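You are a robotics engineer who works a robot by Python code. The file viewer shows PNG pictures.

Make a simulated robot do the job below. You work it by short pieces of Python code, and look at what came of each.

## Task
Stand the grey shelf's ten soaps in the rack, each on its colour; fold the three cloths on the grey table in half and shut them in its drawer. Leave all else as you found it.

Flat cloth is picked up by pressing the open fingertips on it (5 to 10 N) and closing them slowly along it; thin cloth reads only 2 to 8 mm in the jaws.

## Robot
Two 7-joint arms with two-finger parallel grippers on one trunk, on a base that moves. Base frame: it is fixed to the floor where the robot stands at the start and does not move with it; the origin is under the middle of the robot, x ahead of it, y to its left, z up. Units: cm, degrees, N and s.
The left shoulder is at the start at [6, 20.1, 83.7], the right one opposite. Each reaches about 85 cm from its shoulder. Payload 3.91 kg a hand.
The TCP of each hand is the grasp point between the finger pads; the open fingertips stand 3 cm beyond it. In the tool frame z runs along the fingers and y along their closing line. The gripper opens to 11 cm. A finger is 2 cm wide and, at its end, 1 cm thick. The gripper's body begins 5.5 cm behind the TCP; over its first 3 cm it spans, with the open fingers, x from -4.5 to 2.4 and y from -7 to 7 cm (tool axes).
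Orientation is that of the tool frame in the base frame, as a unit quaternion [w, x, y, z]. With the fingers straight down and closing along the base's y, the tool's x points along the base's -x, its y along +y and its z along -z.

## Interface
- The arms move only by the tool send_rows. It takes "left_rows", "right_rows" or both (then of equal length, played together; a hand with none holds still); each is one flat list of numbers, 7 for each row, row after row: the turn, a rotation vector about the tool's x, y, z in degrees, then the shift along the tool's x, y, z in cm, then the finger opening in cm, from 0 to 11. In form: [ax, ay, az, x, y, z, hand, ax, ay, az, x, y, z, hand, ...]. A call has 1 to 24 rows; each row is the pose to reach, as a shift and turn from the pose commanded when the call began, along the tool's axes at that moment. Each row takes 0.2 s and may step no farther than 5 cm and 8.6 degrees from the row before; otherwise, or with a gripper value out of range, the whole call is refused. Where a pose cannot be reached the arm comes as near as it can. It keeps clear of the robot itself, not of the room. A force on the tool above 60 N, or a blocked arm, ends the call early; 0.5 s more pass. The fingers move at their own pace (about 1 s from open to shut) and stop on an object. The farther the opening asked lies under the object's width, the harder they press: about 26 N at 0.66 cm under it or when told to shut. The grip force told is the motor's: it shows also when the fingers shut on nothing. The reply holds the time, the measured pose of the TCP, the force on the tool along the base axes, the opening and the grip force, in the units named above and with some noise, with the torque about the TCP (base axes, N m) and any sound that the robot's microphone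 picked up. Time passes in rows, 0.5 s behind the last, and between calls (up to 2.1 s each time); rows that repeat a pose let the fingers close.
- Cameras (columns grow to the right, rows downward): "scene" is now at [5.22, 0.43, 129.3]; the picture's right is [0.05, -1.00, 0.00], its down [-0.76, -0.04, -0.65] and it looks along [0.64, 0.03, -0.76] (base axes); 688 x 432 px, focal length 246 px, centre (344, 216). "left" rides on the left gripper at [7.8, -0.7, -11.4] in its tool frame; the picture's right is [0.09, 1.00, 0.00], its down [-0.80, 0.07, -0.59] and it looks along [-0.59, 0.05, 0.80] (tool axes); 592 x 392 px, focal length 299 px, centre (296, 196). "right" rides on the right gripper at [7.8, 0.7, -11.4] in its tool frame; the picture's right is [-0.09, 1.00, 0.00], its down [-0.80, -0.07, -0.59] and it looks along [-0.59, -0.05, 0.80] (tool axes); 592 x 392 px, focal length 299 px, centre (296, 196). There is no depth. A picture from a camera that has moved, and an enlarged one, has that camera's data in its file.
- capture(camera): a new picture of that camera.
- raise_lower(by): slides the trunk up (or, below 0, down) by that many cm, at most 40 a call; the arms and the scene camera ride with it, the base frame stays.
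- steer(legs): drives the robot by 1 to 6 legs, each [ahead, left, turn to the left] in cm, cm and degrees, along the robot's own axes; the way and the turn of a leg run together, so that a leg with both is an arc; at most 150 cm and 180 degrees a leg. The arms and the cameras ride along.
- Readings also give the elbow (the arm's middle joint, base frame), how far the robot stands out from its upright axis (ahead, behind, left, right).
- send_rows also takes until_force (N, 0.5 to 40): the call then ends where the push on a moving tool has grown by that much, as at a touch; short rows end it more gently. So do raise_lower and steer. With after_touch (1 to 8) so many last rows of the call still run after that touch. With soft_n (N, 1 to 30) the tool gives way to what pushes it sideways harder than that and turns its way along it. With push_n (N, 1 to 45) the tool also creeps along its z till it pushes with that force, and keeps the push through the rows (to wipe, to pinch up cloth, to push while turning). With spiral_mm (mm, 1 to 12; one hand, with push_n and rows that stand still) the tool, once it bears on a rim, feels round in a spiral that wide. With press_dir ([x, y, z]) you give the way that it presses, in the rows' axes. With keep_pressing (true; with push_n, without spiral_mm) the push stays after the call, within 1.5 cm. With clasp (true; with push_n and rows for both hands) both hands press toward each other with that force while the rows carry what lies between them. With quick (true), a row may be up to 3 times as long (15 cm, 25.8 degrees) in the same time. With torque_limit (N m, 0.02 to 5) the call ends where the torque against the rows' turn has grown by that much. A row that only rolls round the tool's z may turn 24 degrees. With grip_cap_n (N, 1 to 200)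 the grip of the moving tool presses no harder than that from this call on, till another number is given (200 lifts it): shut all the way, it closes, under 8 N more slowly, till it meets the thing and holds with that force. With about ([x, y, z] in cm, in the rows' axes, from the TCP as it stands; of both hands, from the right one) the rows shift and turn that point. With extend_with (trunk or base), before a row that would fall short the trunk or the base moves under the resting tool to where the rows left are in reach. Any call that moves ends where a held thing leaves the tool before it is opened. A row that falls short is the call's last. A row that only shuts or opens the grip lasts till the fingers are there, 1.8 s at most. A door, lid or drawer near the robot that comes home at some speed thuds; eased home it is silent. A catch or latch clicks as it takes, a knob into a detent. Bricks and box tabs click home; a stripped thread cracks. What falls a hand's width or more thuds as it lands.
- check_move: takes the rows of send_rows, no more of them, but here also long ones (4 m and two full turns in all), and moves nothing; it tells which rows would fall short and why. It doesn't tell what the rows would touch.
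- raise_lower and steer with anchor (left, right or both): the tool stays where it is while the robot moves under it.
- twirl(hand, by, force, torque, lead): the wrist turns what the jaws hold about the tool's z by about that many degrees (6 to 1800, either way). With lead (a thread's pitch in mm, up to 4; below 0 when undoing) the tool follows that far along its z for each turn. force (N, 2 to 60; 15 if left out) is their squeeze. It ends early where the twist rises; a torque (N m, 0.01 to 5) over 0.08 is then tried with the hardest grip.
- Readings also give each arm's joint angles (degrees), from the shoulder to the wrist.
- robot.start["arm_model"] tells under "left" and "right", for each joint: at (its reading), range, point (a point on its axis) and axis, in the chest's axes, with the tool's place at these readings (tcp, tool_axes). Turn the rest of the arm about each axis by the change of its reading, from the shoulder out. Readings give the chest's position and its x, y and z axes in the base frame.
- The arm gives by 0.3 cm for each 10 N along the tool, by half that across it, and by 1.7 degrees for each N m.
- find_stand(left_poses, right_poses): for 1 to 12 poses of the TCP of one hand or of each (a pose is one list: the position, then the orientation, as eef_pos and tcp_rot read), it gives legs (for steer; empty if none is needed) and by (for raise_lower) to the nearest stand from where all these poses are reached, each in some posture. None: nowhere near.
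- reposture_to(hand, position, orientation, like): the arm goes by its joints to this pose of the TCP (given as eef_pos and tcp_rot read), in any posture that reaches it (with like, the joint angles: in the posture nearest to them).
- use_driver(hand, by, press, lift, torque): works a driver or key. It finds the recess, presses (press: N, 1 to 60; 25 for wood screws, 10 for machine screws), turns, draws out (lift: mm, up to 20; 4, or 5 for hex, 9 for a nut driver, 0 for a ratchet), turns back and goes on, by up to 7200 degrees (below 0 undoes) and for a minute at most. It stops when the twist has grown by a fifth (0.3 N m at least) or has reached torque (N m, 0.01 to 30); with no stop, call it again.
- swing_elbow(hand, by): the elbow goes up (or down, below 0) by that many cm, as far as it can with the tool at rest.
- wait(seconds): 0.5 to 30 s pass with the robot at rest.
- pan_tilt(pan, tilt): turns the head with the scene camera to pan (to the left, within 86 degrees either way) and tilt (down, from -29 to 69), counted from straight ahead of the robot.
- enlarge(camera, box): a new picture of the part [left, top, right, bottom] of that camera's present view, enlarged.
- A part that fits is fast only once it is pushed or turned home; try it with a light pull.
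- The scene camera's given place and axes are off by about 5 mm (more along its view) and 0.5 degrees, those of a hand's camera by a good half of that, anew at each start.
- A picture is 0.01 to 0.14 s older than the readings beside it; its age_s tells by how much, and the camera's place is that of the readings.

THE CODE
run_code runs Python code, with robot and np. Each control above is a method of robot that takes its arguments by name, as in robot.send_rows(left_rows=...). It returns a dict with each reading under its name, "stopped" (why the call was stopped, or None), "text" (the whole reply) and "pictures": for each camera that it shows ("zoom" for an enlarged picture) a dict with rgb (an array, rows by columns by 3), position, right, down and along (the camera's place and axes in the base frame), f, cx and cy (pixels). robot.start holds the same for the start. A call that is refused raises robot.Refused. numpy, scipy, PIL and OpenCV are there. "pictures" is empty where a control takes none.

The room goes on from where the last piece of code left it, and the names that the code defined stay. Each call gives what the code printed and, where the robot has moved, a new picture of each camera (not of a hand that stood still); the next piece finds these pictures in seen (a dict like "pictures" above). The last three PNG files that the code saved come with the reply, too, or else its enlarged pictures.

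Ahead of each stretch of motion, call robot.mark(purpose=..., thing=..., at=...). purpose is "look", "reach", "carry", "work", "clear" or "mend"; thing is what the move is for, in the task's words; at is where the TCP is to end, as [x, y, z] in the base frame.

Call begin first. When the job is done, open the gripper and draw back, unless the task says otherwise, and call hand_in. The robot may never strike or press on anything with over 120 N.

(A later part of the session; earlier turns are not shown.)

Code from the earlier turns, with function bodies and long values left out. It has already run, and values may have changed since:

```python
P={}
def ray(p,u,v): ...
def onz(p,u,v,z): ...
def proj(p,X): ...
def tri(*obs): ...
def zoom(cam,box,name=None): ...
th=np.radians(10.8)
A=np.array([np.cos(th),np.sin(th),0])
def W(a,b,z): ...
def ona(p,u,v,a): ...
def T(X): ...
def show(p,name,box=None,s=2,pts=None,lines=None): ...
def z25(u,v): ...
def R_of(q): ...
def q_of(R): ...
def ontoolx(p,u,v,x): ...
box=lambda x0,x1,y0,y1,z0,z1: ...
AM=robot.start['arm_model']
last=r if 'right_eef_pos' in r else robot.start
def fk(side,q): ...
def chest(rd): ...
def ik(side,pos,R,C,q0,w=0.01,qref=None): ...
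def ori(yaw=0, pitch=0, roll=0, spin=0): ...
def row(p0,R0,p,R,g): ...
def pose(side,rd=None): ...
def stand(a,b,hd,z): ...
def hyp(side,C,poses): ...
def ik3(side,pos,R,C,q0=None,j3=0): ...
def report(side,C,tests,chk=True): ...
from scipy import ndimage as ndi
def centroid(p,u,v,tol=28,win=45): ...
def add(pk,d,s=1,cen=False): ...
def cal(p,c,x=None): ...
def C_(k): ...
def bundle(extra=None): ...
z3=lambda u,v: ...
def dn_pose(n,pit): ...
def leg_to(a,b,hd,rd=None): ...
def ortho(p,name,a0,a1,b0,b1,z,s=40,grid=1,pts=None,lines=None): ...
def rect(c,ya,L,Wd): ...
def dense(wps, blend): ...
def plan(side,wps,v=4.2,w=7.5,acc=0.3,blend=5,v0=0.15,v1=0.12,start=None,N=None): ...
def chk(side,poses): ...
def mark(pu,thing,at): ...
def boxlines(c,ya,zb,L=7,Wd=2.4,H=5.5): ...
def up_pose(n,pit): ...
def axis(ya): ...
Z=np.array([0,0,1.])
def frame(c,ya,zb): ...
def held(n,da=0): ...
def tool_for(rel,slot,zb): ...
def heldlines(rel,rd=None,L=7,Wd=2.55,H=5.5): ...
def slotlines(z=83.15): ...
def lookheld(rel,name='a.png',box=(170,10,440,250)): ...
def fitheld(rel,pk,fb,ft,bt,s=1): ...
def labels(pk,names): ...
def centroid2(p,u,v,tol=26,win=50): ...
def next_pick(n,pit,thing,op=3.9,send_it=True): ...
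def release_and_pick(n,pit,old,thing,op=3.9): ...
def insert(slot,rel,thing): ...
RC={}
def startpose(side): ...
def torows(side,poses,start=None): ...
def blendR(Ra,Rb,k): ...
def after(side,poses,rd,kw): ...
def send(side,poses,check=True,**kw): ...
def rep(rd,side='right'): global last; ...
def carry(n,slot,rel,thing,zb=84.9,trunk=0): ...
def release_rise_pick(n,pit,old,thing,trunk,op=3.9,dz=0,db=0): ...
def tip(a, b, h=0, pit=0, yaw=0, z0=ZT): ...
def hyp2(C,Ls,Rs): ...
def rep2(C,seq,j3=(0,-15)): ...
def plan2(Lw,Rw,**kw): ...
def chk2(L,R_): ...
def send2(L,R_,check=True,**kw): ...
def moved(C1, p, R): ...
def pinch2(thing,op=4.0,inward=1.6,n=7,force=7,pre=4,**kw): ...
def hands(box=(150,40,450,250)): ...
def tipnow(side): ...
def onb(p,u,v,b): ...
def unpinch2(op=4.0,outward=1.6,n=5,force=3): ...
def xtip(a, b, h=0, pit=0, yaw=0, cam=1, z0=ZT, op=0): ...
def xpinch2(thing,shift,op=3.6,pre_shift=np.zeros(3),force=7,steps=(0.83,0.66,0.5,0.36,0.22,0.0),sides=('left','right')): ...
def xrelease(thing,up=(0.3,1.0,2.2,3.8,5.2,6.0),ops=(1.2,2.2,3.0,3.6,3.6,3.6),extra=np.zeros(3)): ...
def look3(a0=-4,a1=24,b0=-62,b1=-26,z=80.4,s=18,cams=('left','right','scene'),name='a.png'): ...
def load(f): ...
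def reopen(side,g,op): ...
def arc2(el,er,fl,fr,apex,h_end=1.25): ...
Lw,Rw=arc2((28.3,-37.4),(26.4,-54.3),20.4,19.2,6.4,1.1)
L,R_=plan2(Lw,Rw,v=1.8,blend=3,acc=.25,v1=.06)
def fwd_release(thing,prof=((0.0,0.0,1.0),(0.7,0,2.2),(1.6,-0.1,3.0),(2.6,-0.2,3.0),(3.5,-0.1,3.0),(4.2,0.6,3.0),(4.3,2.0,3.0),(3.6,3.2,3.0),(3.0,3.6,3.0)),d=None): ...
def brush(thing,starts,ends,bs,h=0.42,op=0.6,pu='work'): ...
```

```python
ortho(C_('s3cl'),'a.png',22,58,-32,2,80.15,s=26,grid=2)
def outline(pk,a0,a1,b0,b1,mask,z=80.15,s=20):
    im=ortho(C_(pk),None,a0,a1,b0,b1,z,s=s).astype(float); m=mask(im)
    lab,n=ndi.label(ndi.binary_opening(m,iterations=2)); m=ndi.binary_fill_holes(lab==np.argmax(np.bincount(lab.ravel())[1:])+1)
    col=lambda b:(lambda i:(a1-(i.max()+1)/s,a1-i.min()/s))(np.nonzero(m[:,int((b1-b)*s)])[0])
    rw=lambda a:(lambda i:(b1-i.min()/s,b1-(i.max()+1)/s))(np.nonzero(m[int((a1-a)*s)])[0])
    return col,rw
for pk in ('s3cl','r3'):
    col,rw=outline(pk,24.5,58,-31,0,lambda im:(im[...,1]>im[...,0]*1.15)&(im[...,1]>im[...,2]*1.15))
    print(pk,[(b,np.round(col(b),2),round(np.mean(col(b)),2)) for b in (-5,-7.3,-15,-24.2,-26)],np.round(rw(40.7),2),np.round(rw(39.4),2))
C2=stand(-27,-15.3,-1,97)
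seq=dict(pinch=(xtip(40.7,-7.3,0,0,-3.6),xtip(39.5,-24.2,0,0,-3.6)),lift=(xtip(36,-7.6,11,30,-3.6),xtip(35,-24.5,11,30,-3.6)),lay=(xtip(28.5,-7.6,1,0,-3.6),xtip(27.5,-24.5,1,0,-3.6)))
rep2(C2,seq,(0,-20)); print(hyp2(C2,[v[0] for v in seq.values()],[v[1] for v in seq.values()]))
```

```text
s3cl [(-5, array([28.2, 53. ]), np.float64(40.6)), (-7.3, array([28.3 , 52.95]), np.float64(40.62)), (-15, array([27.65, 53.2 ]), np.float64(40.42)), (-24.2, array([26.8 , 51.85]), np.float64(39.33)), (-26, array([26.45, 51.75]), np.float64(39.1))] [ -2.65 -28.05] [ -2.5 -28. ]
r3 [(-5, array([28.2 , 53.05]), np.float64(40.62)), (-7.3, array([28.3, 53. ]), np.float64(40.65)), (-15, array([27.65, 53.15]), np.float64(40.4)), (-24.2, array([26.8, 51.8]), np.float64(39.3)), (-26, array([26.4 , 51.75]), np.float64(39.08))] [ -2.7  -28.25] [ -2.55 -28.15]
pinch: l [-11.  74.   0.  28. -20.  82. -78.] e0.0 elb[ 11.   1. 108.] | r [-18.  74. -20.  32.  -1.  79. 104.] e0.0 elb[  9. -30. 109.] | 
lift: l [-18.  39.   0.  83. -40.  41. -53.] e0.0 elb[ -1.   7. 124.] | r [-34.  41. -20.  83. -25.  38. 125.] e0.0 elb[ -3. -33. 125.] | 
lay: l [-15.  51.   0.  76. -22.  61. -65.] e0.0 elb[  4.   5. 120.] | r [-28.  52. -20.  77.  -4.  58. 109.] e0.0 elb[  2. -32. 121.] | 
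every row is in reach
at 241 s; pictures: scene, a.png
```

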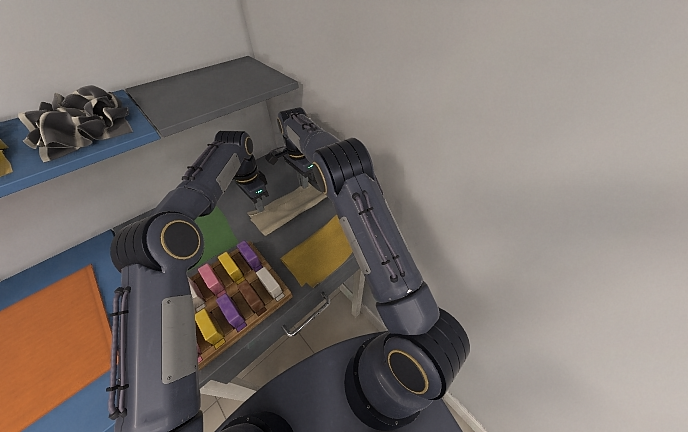

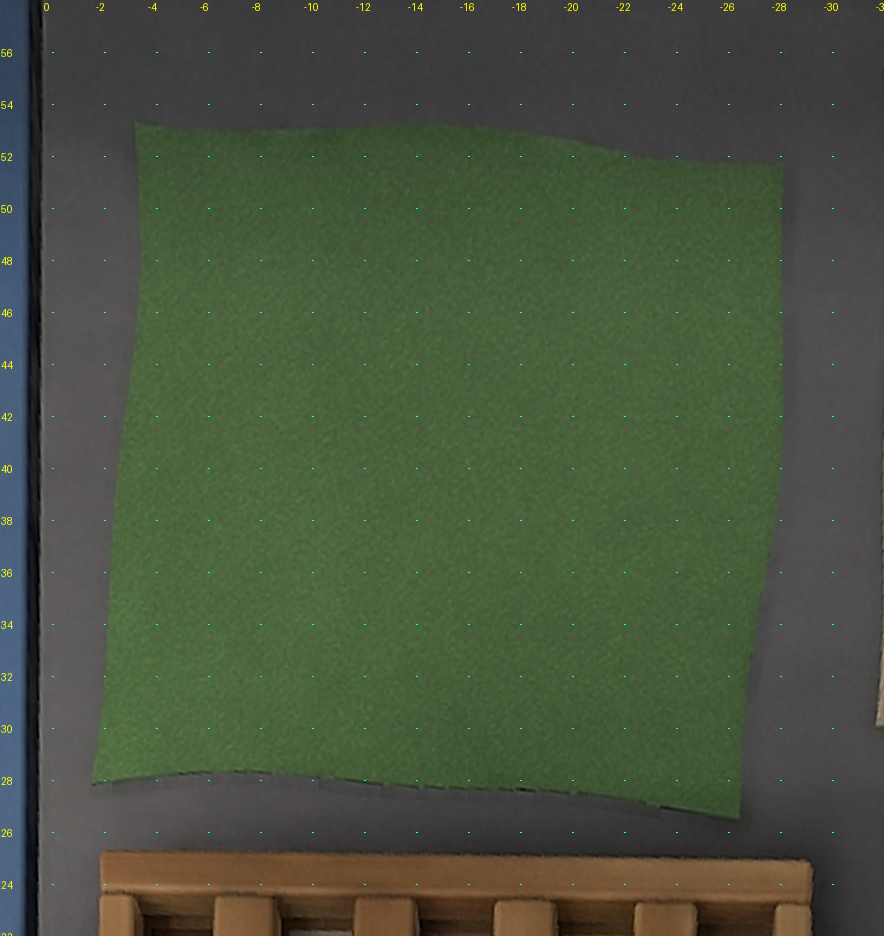

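```python
pl,Rl=moved(C2,*xtip(32,-6.8,3.6,0,-3.6)); pr_,Rr_=moved(C2,*xtip(31,-24,3.6,0,-3.6)); print(T(pl),T(pr_))
L,R_=plan2([(pl,Rl,6.5)],[(pr_,Rr_,6.5)],v=3.5)
mark('reach','green cloth',W(39.35,-24,83.5)); send2(L,R_)
lg=leg_to(-27,-15.3,-1); print(lg)
rep(robot.steer(legs=[lg]),'both'); RC.clear()
```

```text
[ 30.9  -23.11  86.75] [ 25.74 -39.55  86.75]
t 242.4 stopped: None | chest [-28.41 -16.92  97.  ]
  left T [ 30.96 -23.01  86.76] gap 6.55 grip 0.0 F [0.1, 0.2, 0.0] Tq [-0.02, 0.01, 0.01] q [-10.  53.   8.  65. -28.  70. -66.] elb [  9.  -3. 118.]
  right T [ 25.77 -39.48  86.73] gap 6.45 grip 0.1 F [-0.1, 0.2, -0.2] Tq [-0.03, -0.03, 0.0] q [-32.  56. -30.  66.   6.  66. 103.] elb [ -3. -37. 120.]
   left rows 7 err [0.06 0.1  0.01] rot err [ 0.06 -0.41  0.08]
   right rows 7 err [ 0.03  0.07 -0.02] rot err [-0.16  0.01  0.24]
[1.18, 1.8, 14.1]
t 243.9 stopped: None | chest [-27.02 -15.28  97.  ]
  left T [31.97 -6.68 86.73] gap 6.55 grip 0.0 F [-0.5, 0.2, 0.3] Tq [-0.02, -0.07, 0.01] q [-10.  53.   8.  65. -28.  70. -66.] elb [  6.   7. 118.]
  right T [ 31.04 -23.91  86.75] gap 6.45 grip 0.1 F [0.1, 0.0, -0.3] Tq [0.0, -0.01, -0.01] q [-32.  56. -30.  66.   6.  66. 103.] elb [  2. -28. 120.]
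at 244 s; pictures: scene, right, left
```

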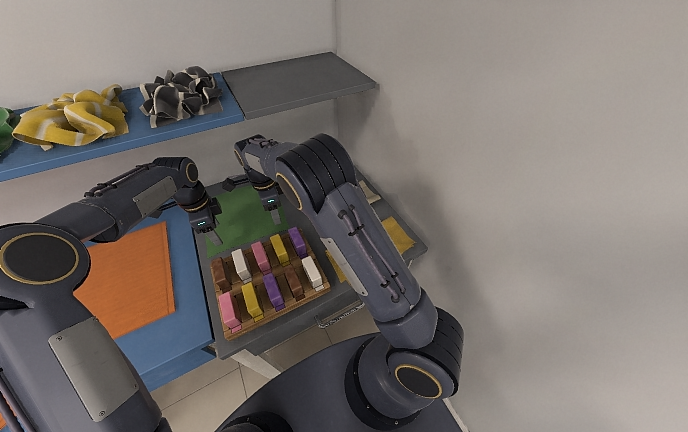

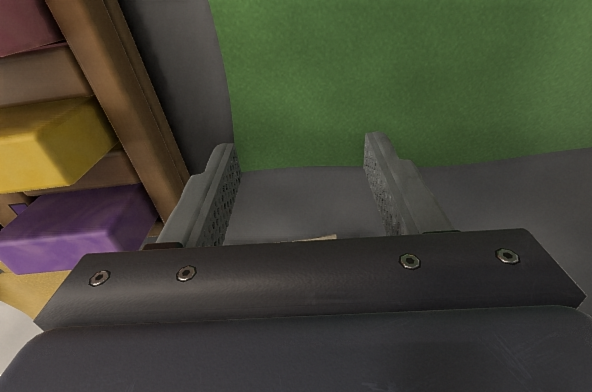

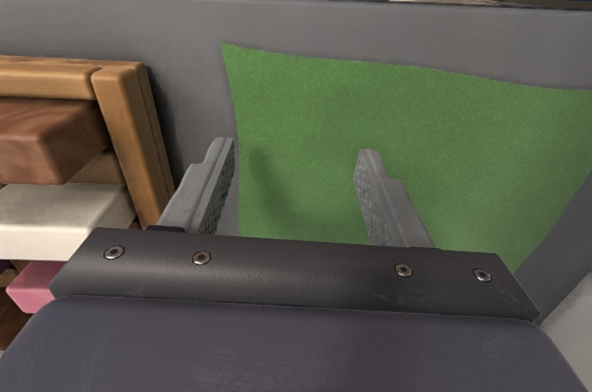

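```python
gl=xtip(40.6,-6.8,0.35,0,-3.6); gr=xtip(39.35,-24.0,0.35,0,-3.6)
L,R_=plan2([(gl[0]+1.0*Z-4*A,gl[1],6.5),(*gl,6.5)],[(gr[0]+1.0*Z-4*A,gr[1],6.5),(*gr,6.5)],blend=2,v=3,v1=.08)
mark('reach','green cloth',gr[0]); send2(L,R_)
r=xpinch2('green cloth',-1.0*axis(-3.6),op=6.5,steps=(0.91,0.82,0.73,0.64,0.55,0.46,0.37,0.28,0.2,0.13,0.0),force=8)
hands((150,40,450,240))
z=zoom('scene',[185,165,315,260],'sz'); show(P['sz'],'b.png',s=1.5)
```

```text
t 245.5 stopped: None | chest [-26.98 -15.28  97.  ]
  left T [40.58 -6.84 83.51] gap 6.55 grip 0.1 F [-0.1, -0.3, 0.3] Tq [0.04, -0.01, 0.01] q [ -9.  72.   8.  31. -28.  82. -76.] elb [ 11.   3. 108.]
  right T [ 39.33 -24.06  83.48] gap 6.45 grip 0.1 F [-0.2, -0.1, -0.4] Tq [0.0, -0.04, 0.02] q [-21.  73. -28.  34.   8.  78. 102.] elb [  9. -29. 110.]
   left rows 6 err [-0.02 -0.04  0.01] rot err [ 0.01 -0.16 -0.02]
   right rows 6 err [-0.02 -0.06 -0.02] rot err [-0.16 -0.01  0.07]
t 249.6 stopped: None | chest [-27.05 -15.3   97.  ]
  left T [39.76 -6.81 83.14] gap 0.3 grip 17.6 F [3.7, -0.8, 6.1] Tq [0.03, -0.08, -0.01] q [ -9.  70.   8.  37. -28.  79. -74.] elb [ 10.   4. 110.]
  right T [ 38.41 -23.97  83.14] gap 0.3 grip 15.9 F [-0.9, -0.4, 9.4] Tq [-0.09, 0.07, -0.01] q [-22.  71. -28.  39.   7.  76. 102.] elb [  8. -28. 111.]
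   left rows 17 err [ 0.18 -0.03 -0.37] rot err [-0.48 -0.1  -0.17]
   right rows 17 err [ 0.08  0.02 -0.34] rot err [-0.06 -0.   -0.06]
at 250 s; pictures: scene, right, left, h.png, b.png
```

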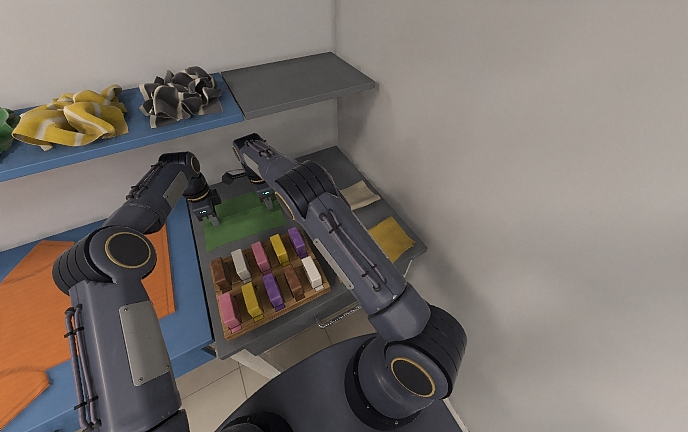

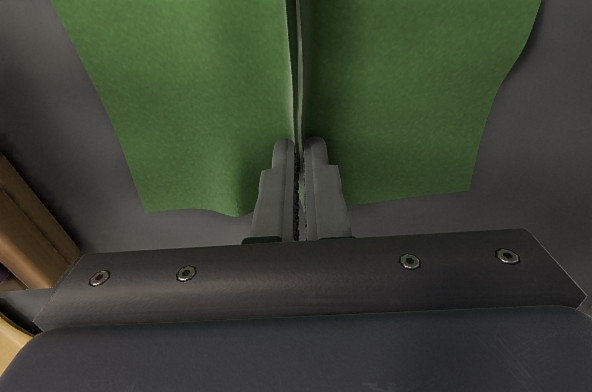

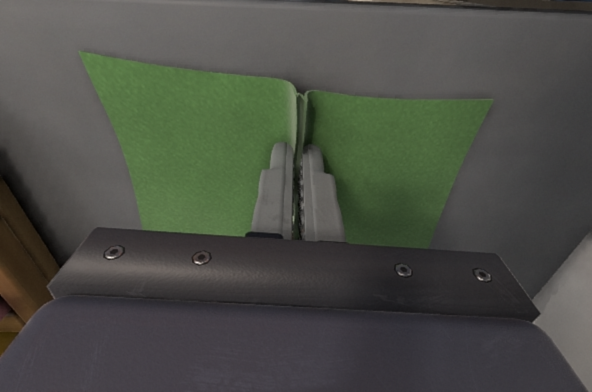

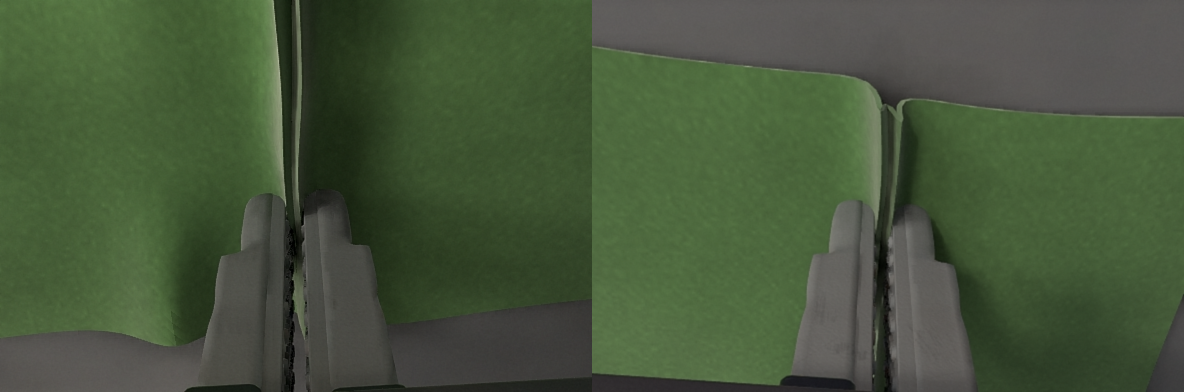

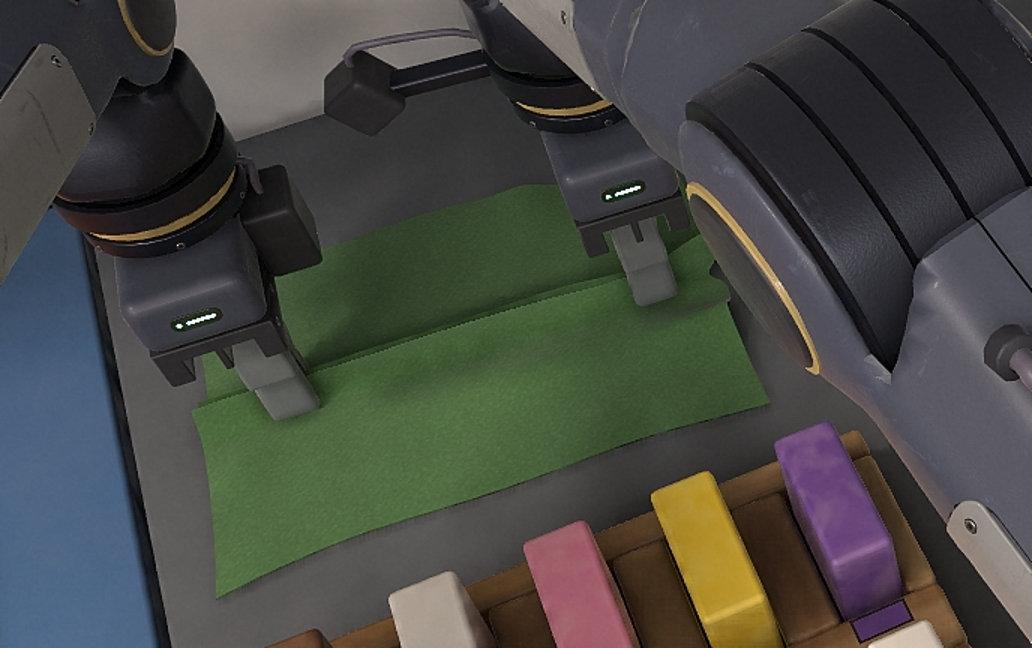

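```python
look3(24,56,-32,2,80.15,s=19)
zoom('left',[255,65,355,165],'lz'); show(P['lz'],'b.png',s=1.5)
```

```text
at 250 s; pictures: a.png, b.png
```

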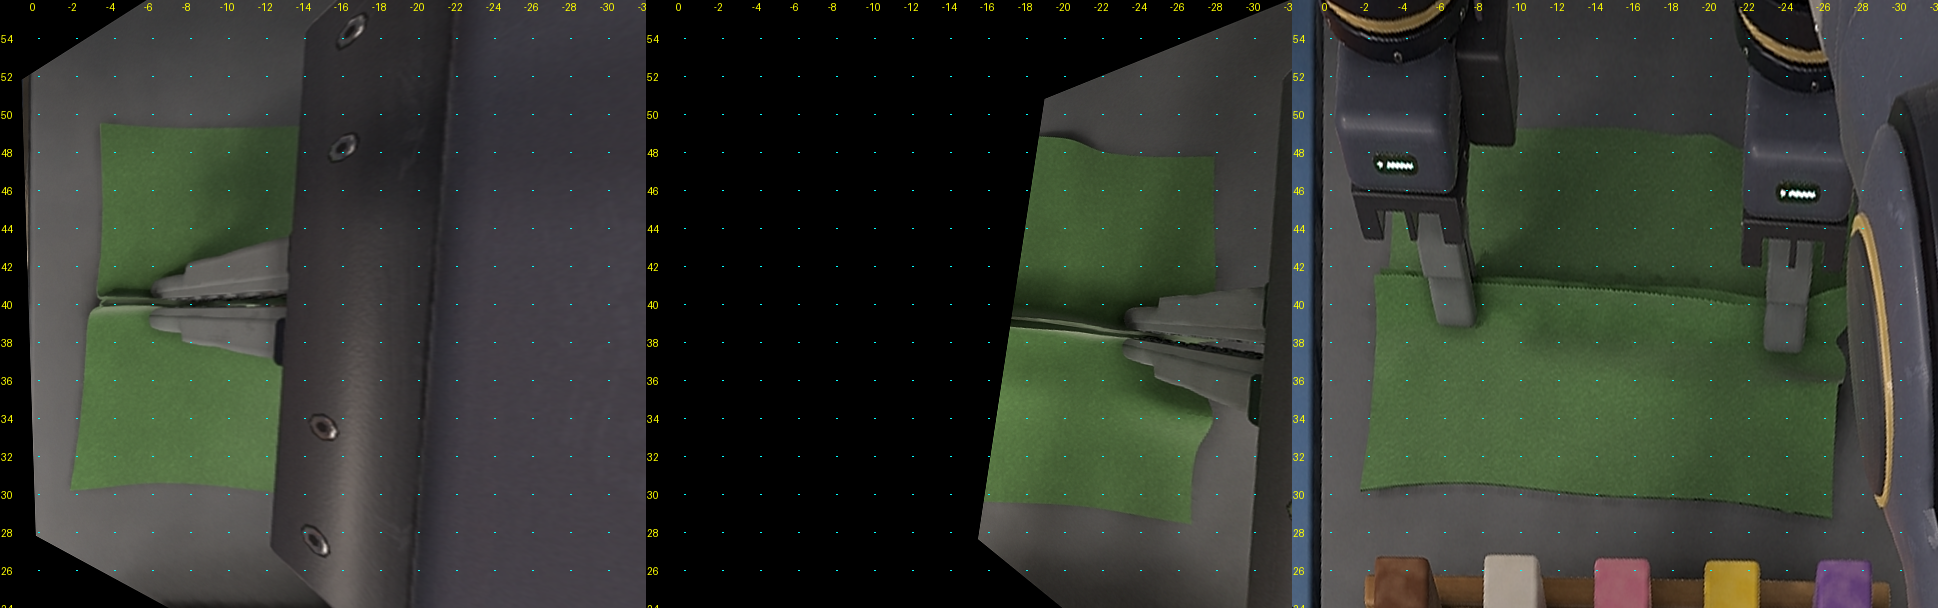

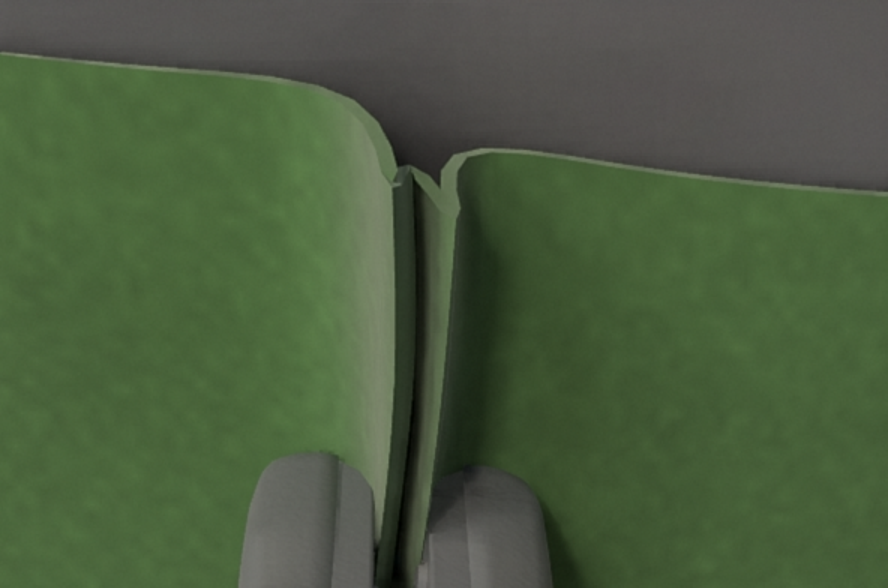

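```python
def gw(seq,bl=-6.8,br=-24.0,da=0.6,yaw=-3.6):
    return [(*xtip(a+da,bl,h,pt,yaw),0) for a,h,pt in seq],[(*xtip(a-da,br,h,pt,yaw),0) for a,h,pt in seq]
Lw,Rw=gw([(38.9,2.2,10),(38.2,5.5,22),(37.3,10.5,30)])
L,R_=plan2(Lw,Rw,v=1.8,w=5,blend=2,acc=.3,v1=.06)
for (p,R,g) in L: print(T(p-20.5*R[:,2]),end=' ')
mark('work','green cloth',R_[-1][0]); send2(L,R_)
z=zoom('scene',[185,140,315,260],'sz'); show(P['sz'],'b.png',s=1.5)
```

```text
[ 38.96  -6.7  103.98] [ 37.7   -6.65 104.61] [ 35.82  -6.57 105.42] [ 33.61  -6.44 106.42] [ 31.41  -6.32 107.29] [ 29.52  -6.22 108.27] [ 28.15  -6.16 109.54] [ 27.1   -6.11 110.53] [ 26.45  -6.08 111.15] [ 26.17  -6.06 111.4 ] t 252.7 stopped: None | chest [-27.05 -15.28  97.  ]
  left T [36.21 -6.77 93.26] gap 0.3 grip 17.8 F [0.0, -2.3, 0.2] Tq [-0.01, 0.0, 0.0] q [-16.  41.   1.  79. -40.  41. -55.] elb [  0.   7. 123.]
  right T [ 35.1  -24.    93.19] gap 0.3 grip 15.8 F [-0.5, 1.9, -0.7] Tq [0.05, -0.06, 0.02] q [-44.  48. -40.  80.  -0.  36. 108.] elb [ -3. -27. 124.]
   left rows 10 err [-0.19 -0.06 -0.39] rot err [ 0.45 -0.11  0.21]
   right rows 10 err [-0.1  -0.1  -0.46] rot err [ 0.2   0.06 -0.17]
at 253 s; pictures: scene, right, left, b.png
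```

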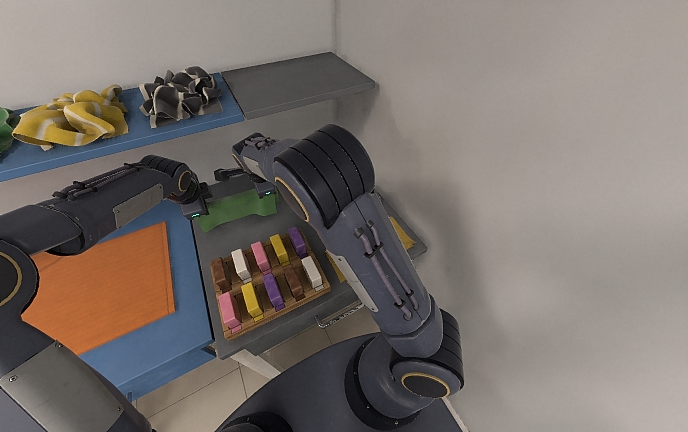

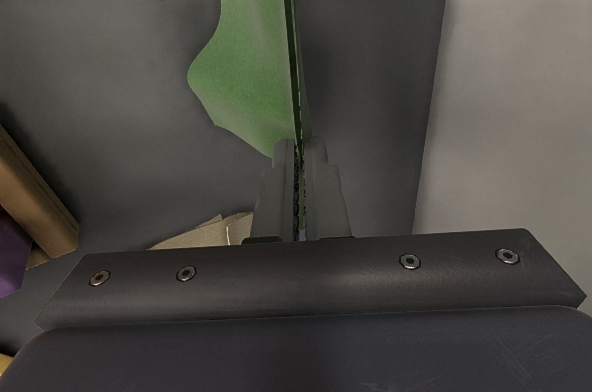

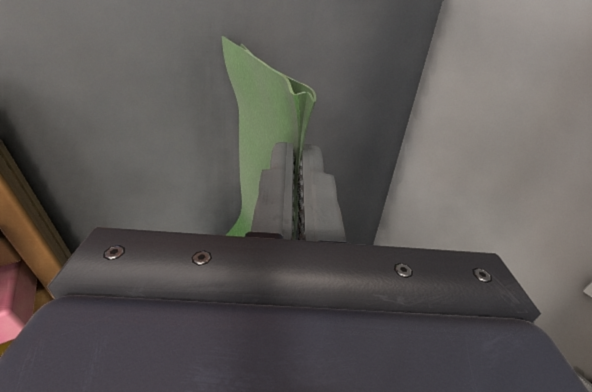

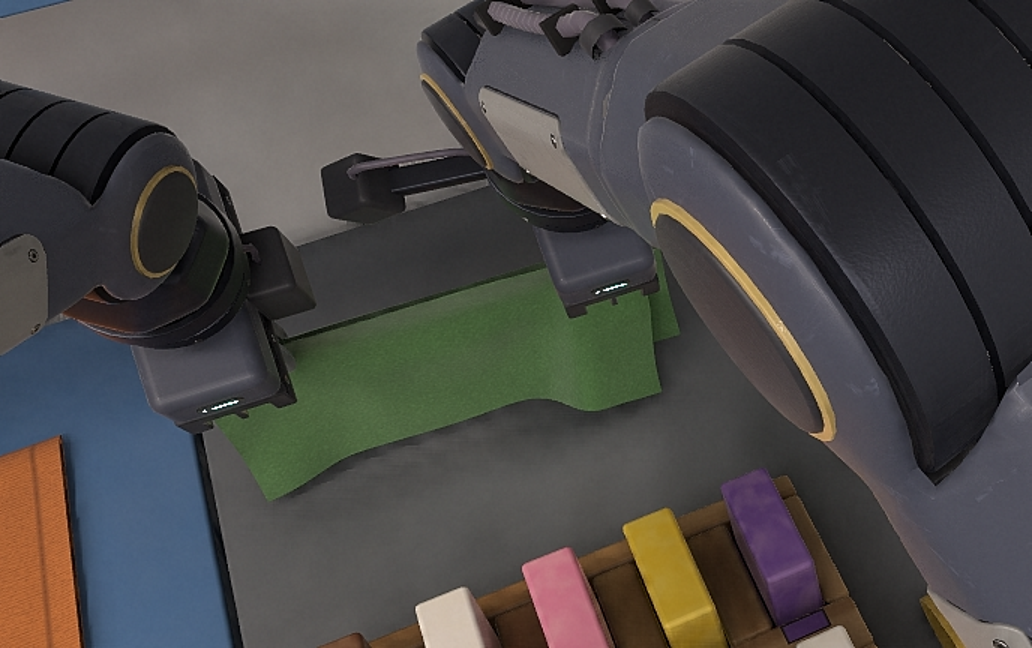

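```python
P['lc']=robot.capture(camera='left')['pictures']['left']; P['rc']=robot.capture(camera='right')['pictures']['right']
print('left corner',[ (T(x[0]),x[1]) for x in [tri((C_('lc'),222,37),(C_('sz'),270/1.5,500/1.5))]])
print('right corner',[ (T(x[0]),x[1]) for x in [tri((C_('rc'),215,125),(C_('sz'),660/1.5,393/1.5))]])
print('right bulge',[ (T(x[0]),x[1]) for x in [tri((C_('rc'),187,78),(C_('sz'),592/1.5,411/1.5))]])
print(tipnow('left'),tipnow('right'))
```

```text
left corner [(array([37.52, -2.54, 80.75]), [0.04, 0.04])]
right corner [(array([ 34.57, -25.02,  80.69]), [0.1, 0.1])]
right bulge [(array([ 33.52, -20.86,  82.46]), [0.08, 0.08])]
[37.69 -6.86 90.65] [ 36.59 -24.09  90.59]
at 254 s; pictures: none, as the robot has not moved
```

```python
Lw,Rw=gw([(42.0,10.2,39),(39.5,8.2,33),(34.5,6.6,22),(27.5,1.0,8)],bl=-6.85,br=-23.9,da=0.45,yaw=-2.5)
L,R_=plan2(Lw,Rw,v=1.7,w=5,blend=[1.2,2,2],acc=.3,v1=.06)
for (p,R,g) in L: print(T(p-20.5*R[:,2]),end=' ')
mark('work','green cloth',R_[-1][0]); send2(L,R_)
look3(20,44,-32,2,80.3,s=19)
```

```text
[ 26.28  -6.1  110.9 ] [ 26.59  -6.12 110.5 ] [ 27.09  -6.16 109.87] [ 27.39  -6.22 108.96] [ 27.22  -6.27 108.68] [ 26.88  -6.33 108.64] [ 26.56  -6.39 108.77] [ 26.3   -6.45 108.73] [ 25.95  -6.5  108.28] [ 25.63  -6.54 107.54] [ 25.34  -6.59 106.73] [ 25.07  -6.64 105.88] [ 24.87  -6.67 105.19] [ 24.74  -6.7  104.73] [ 24.68  -6.71 104.53] t 257.0 stopped: None | chest [-27.04 -15.29  97.  ]
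  left T [27.55 -6.76 84.15] gap 0.3 grip 17.9 F [0.0, 0.2, -0.3] Tq [-0.08, -0.04, 0.01] q [-13.  45.   4.  86. -32.  51. -57.] elb [  2.   8. 121.]
  right T [ 26.65 -23.9   84.21] gap 0.3 grip 16.1 F [-0.1, 0.5, -0.2] Tq [-0.01, -0.04, 0.0] q [-39.  50. -33.  87.   4.  46. 104.] elb [ -1. -28. 123.]
   left rows 15 err [ 0.02  0.07 -0.08] rot err [0.1  0.14 0.26]
   right rows 15 err [ 0.02 -0.02 -0.02] rot err [0.17 0.23 0.27]
at 257 s; pictures: scene, right, left, a.png
```

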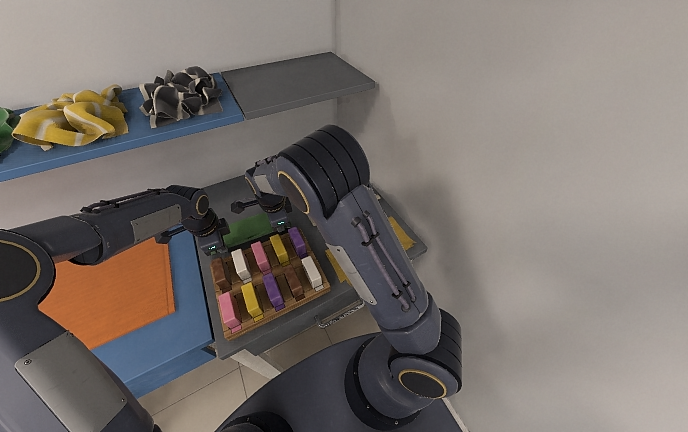

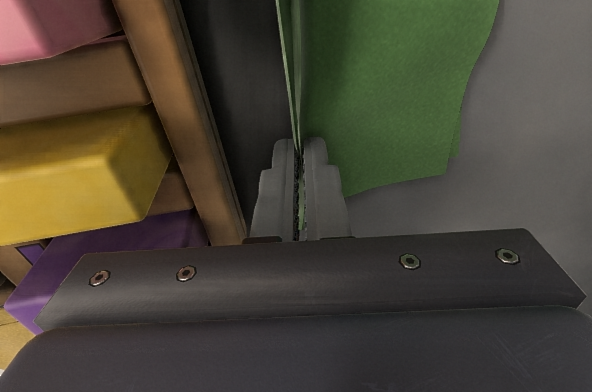

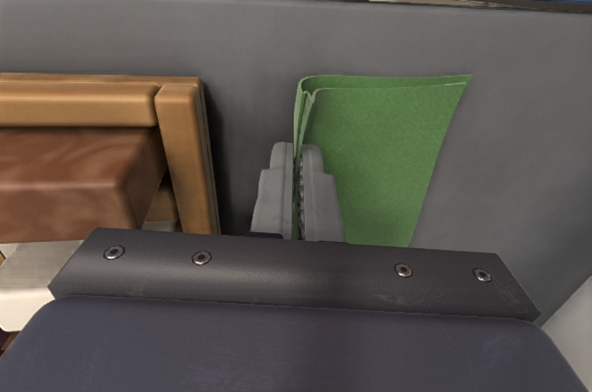

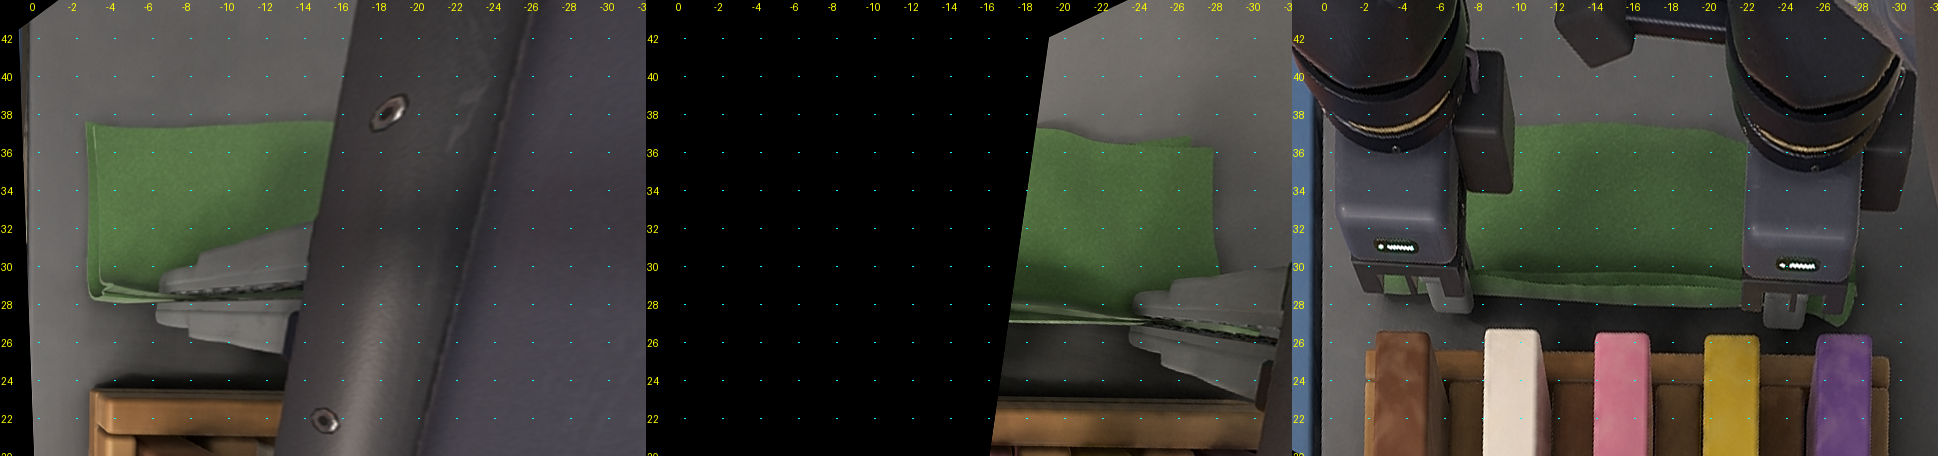

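```python
rows={}
for side in ('left','right'):
    p,R=startpose(side)
    rows[side]=[(p+A*x+Z*h,R,o) for x,h,o in ((0.03,0.03,1.4),(0.1,0.3,2.6),(0.1,1.2,3.0),(-0.1,3.0,3.0),(-0.6,5.5,3.0),(-1.2,7.7,3.0),(-1.7,9.0,3.0),(-1.9,9.5,3.0))]
mark('clear','green cloth',rows['right'][-1][0]); send2(rows['left'],rows['right'])
look3(20,44,-32,2,80.3,s=19)
```

```text
t 259.4 stopped: None | chest [-27.07 -15.29  97.  ]
  left T [25.64 -6.79 93.73] gap 3.0 grip 0.0 F [0.3, 0.0, 0.0] Tq [0.01, 0.04, 0.01] q [-16.  35.   7.  84. -29.  63. -58.] elb [ -2.   9. 125.]
  right T [ 24.78 -23.9   93.7 ] gap 3.0 grip 0.1 F [0.2, 0.0, -0.1] Tq [-0.01, 0.01, -0.01] q [-46.  40. -36.  85.   1.  59. 106.] elb [ -6. -30. 127.]
   left rows 8 err [-0.01 -0.03  0.08] rot err [0.24 0.12 0.2 ]
   right rows 8 err [ 0.03  0.   -0.01] rot err [-0.02 -0.    0.19]
at 259 s; pictures: scene, right, left, a.png
```

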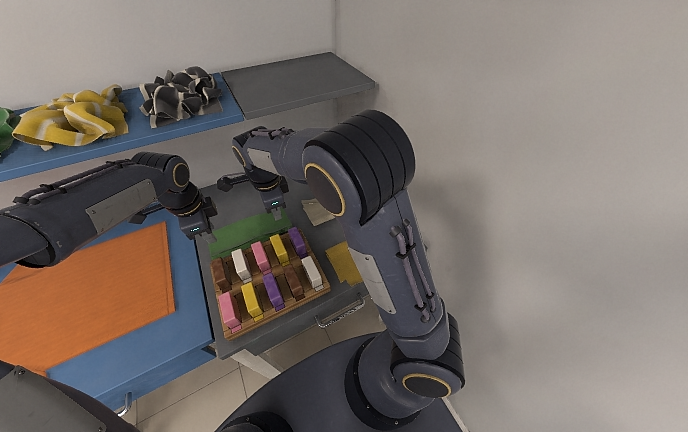

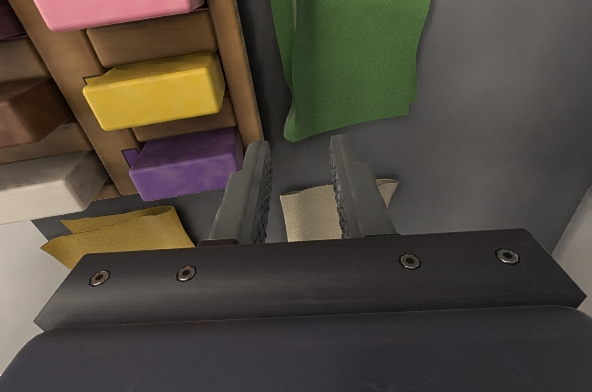

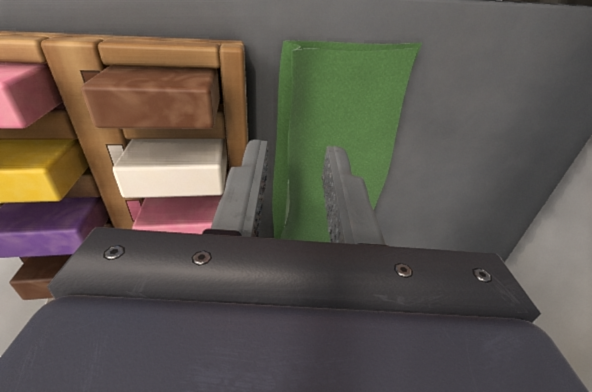

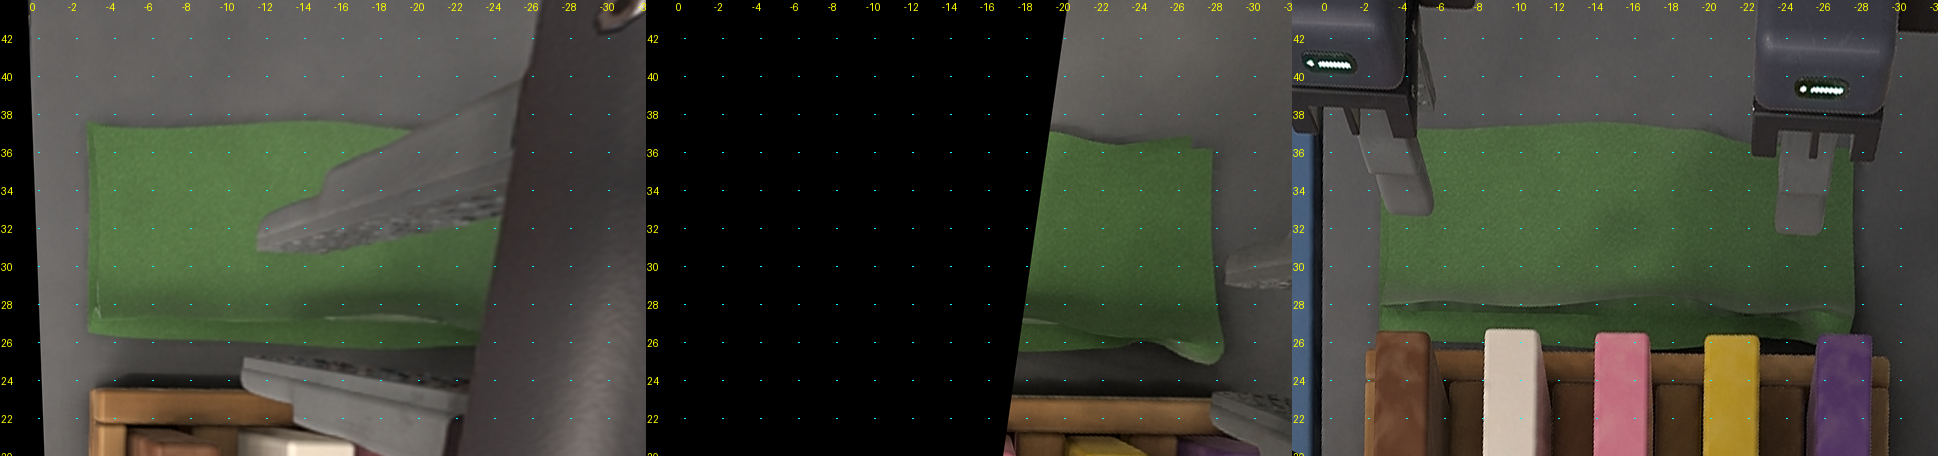

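```python
for c in ('scene','left','right'):
    P[c[0]+'0']=robot.capture(camera=c)['pictures'][c]
show(C_('s0'),'a.png',s=2)
```

```text
at 259 s; pictures: a.png
```

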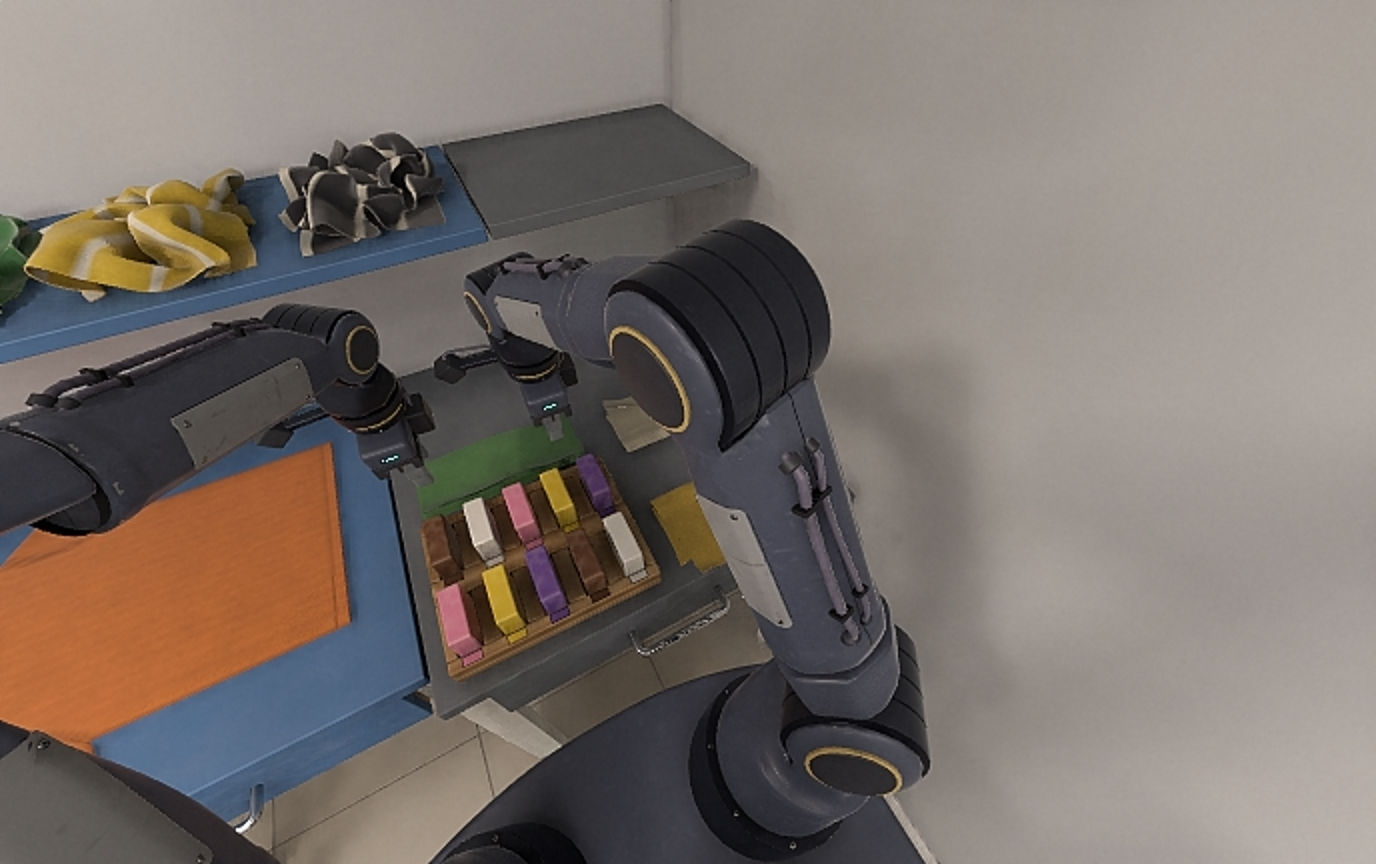

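```python
lg=leg_to(-57,-19.5,-15); print(lg)
C=stand(-57,-19.5,-15,97)
# where the hands will be
cp,cR=chest(last)
for s in ('left','right'):
    p,R=pose(s); print(s,T(C[0]+C[1]@cR.T@(p-cp)))
    e=np.array(last[s+'_elbow']); print(' elbow',T(C[0]+C[1]@cR.T@(e-cp)))
for pit in (30,38,45,55):
    R=ori(0,pit,0,90)
    for a in (-3.7,-23.7):
        q,e,pts=ik3('left',W(a,-30,72.5),R,C,q0=last['left_joint angles'],j3=0); print(pit,a,q.round(),round(e,2),T(pts[3]).round(),T(pts[5]).round())
print(np.array(AM['left']['range']).T)
```

```text
[-29.12, -8.35, -14.03]
left [ -3.79 -24.05  93.85]
 elbow [-26.97  -1.91 124.86]
right [ -8.77 -40.43  93.81]
 elbow [-40.4  -38.78 126.64]
30 -3.7 [-22.  62.  -0.  96. -88.  35.  23.] 0.0 [-21. -14. 116.] [-14. -30.  90.]
30 -23.7 [-46.  61.   1. 122. -95.  40.  63.] 0.0 [-30. -21. 120.] [-34. -30.  90.]
38 -3.7 [ -23.   63.    0.   99. -104.   40.   40.] 0.0 [-21. -15. 115.] [-16. -30.  89.]
38 -23.7 [ -50.   65.    1.  123. -101.   48.   73.] 0.0 [-32. -23. 119.] [-36. -30.  89.]
45 -3.7 [ -24.   66.    1.  102. -115.   47.   51.] 0.0 [-21. -16. 115.] [-18. -30.  87.]
45 -23.7 [ -53.   68.    1.  123. -103.   55.   79.] 0.0 [-33. -25. 117.] [-38. -30.  87.]
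55 -3.7 [ -25.   70.    1.  103. -125.   58.   61.] 0.0 [-21. -17. 113.] [-20. -30.  84.]
55 -23.7 [ -57.   75.    1.  122. -104.   66.   86.] 0.0 [-35. -28. 115.] [-40. -30.  84.]
[[-129.  -84. -147.    2. -164. -115. -172.]
 [ 129.  118.  147.  152.  164.  115.  172.]]
at 259 s; pictures: none, as the robot has not moved
```

```python
mark('reach',"the grey table's drawer",W(-3.8,-24,93.8))
rep(robot.steer(legs=[lg]),'both'); RC.clear()
cp,cR=chest(last); print('heading',np.degrees(np.arctan2(cR[1,0],cR[0,0])-th))
for c in ('scene','left','right'):
    P[c[0]+'1']=robot.capture(camera=c)['pictures'][c]
```

```text
t 261.8 stopped: None | chest [-56.67 -19.51  97.  ]
  left T [ -3.44 -23.96  93.72] gap 3.0 grip 0.1 F [0.1, 0.2, 0.1] Tq [-0.02, 0.01, 0.0] q [-16.  35.   7.  84. -29.  63. -58.] elb [-27.  -2. 125.]
  right T [ -8.41 -40.3   93.71] gap 3.0 grip 0.0 F [-0.1, 0.0, -0.2] Tq [0.0, -0.02, 0.0] q [-46.  40. -36.  85.   1.  59. 106.] elb [-40. -39. 127.]
heading -14.882759379423026
at 262 s; pictures: scene, right, left
```

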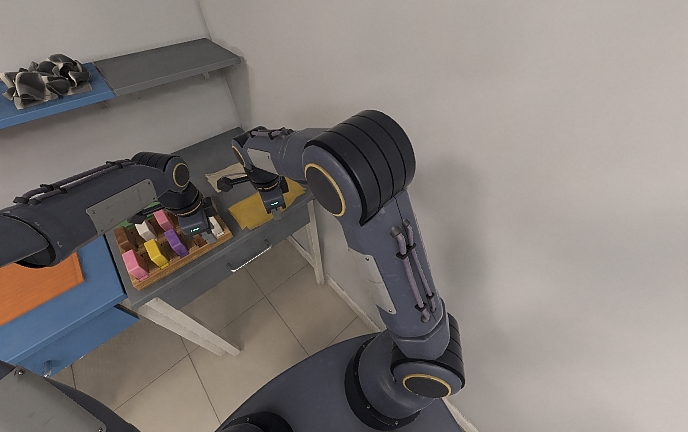

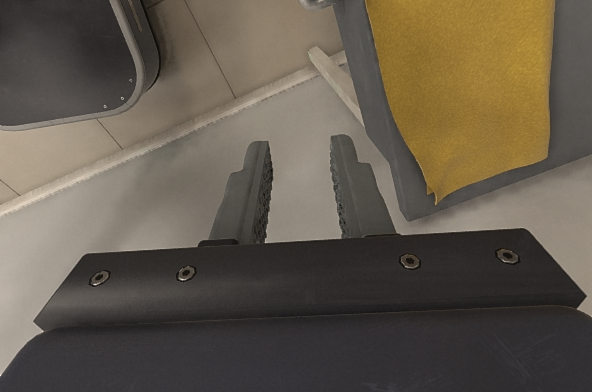

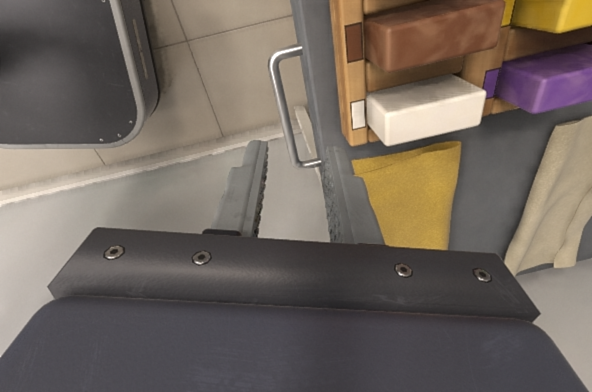

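```python
zl=zoom('left',[240,20,380,190],'lz'); zs=zoom('scene',[190,215,310,295],'sz')
hl=[[W(0.7,-22.8,71.5),W(-2.9,-22.8,71.5),W(-2.9,-37,71.5),W(0.7,-37,71.5)],[W(0,-10,80),W(0,-50,80)]]
show(C_('lz'),'a.png',s=1.5,lines=hl); show(C_('sz'),'b.png',s=1.5,lines=hl)
print(zl['rgb'].shape,zs['rgb'].shape)
```

```text
(392, 592, 3) (432, 688, 3)
at 262 s; pictures: a.png, b.png
```

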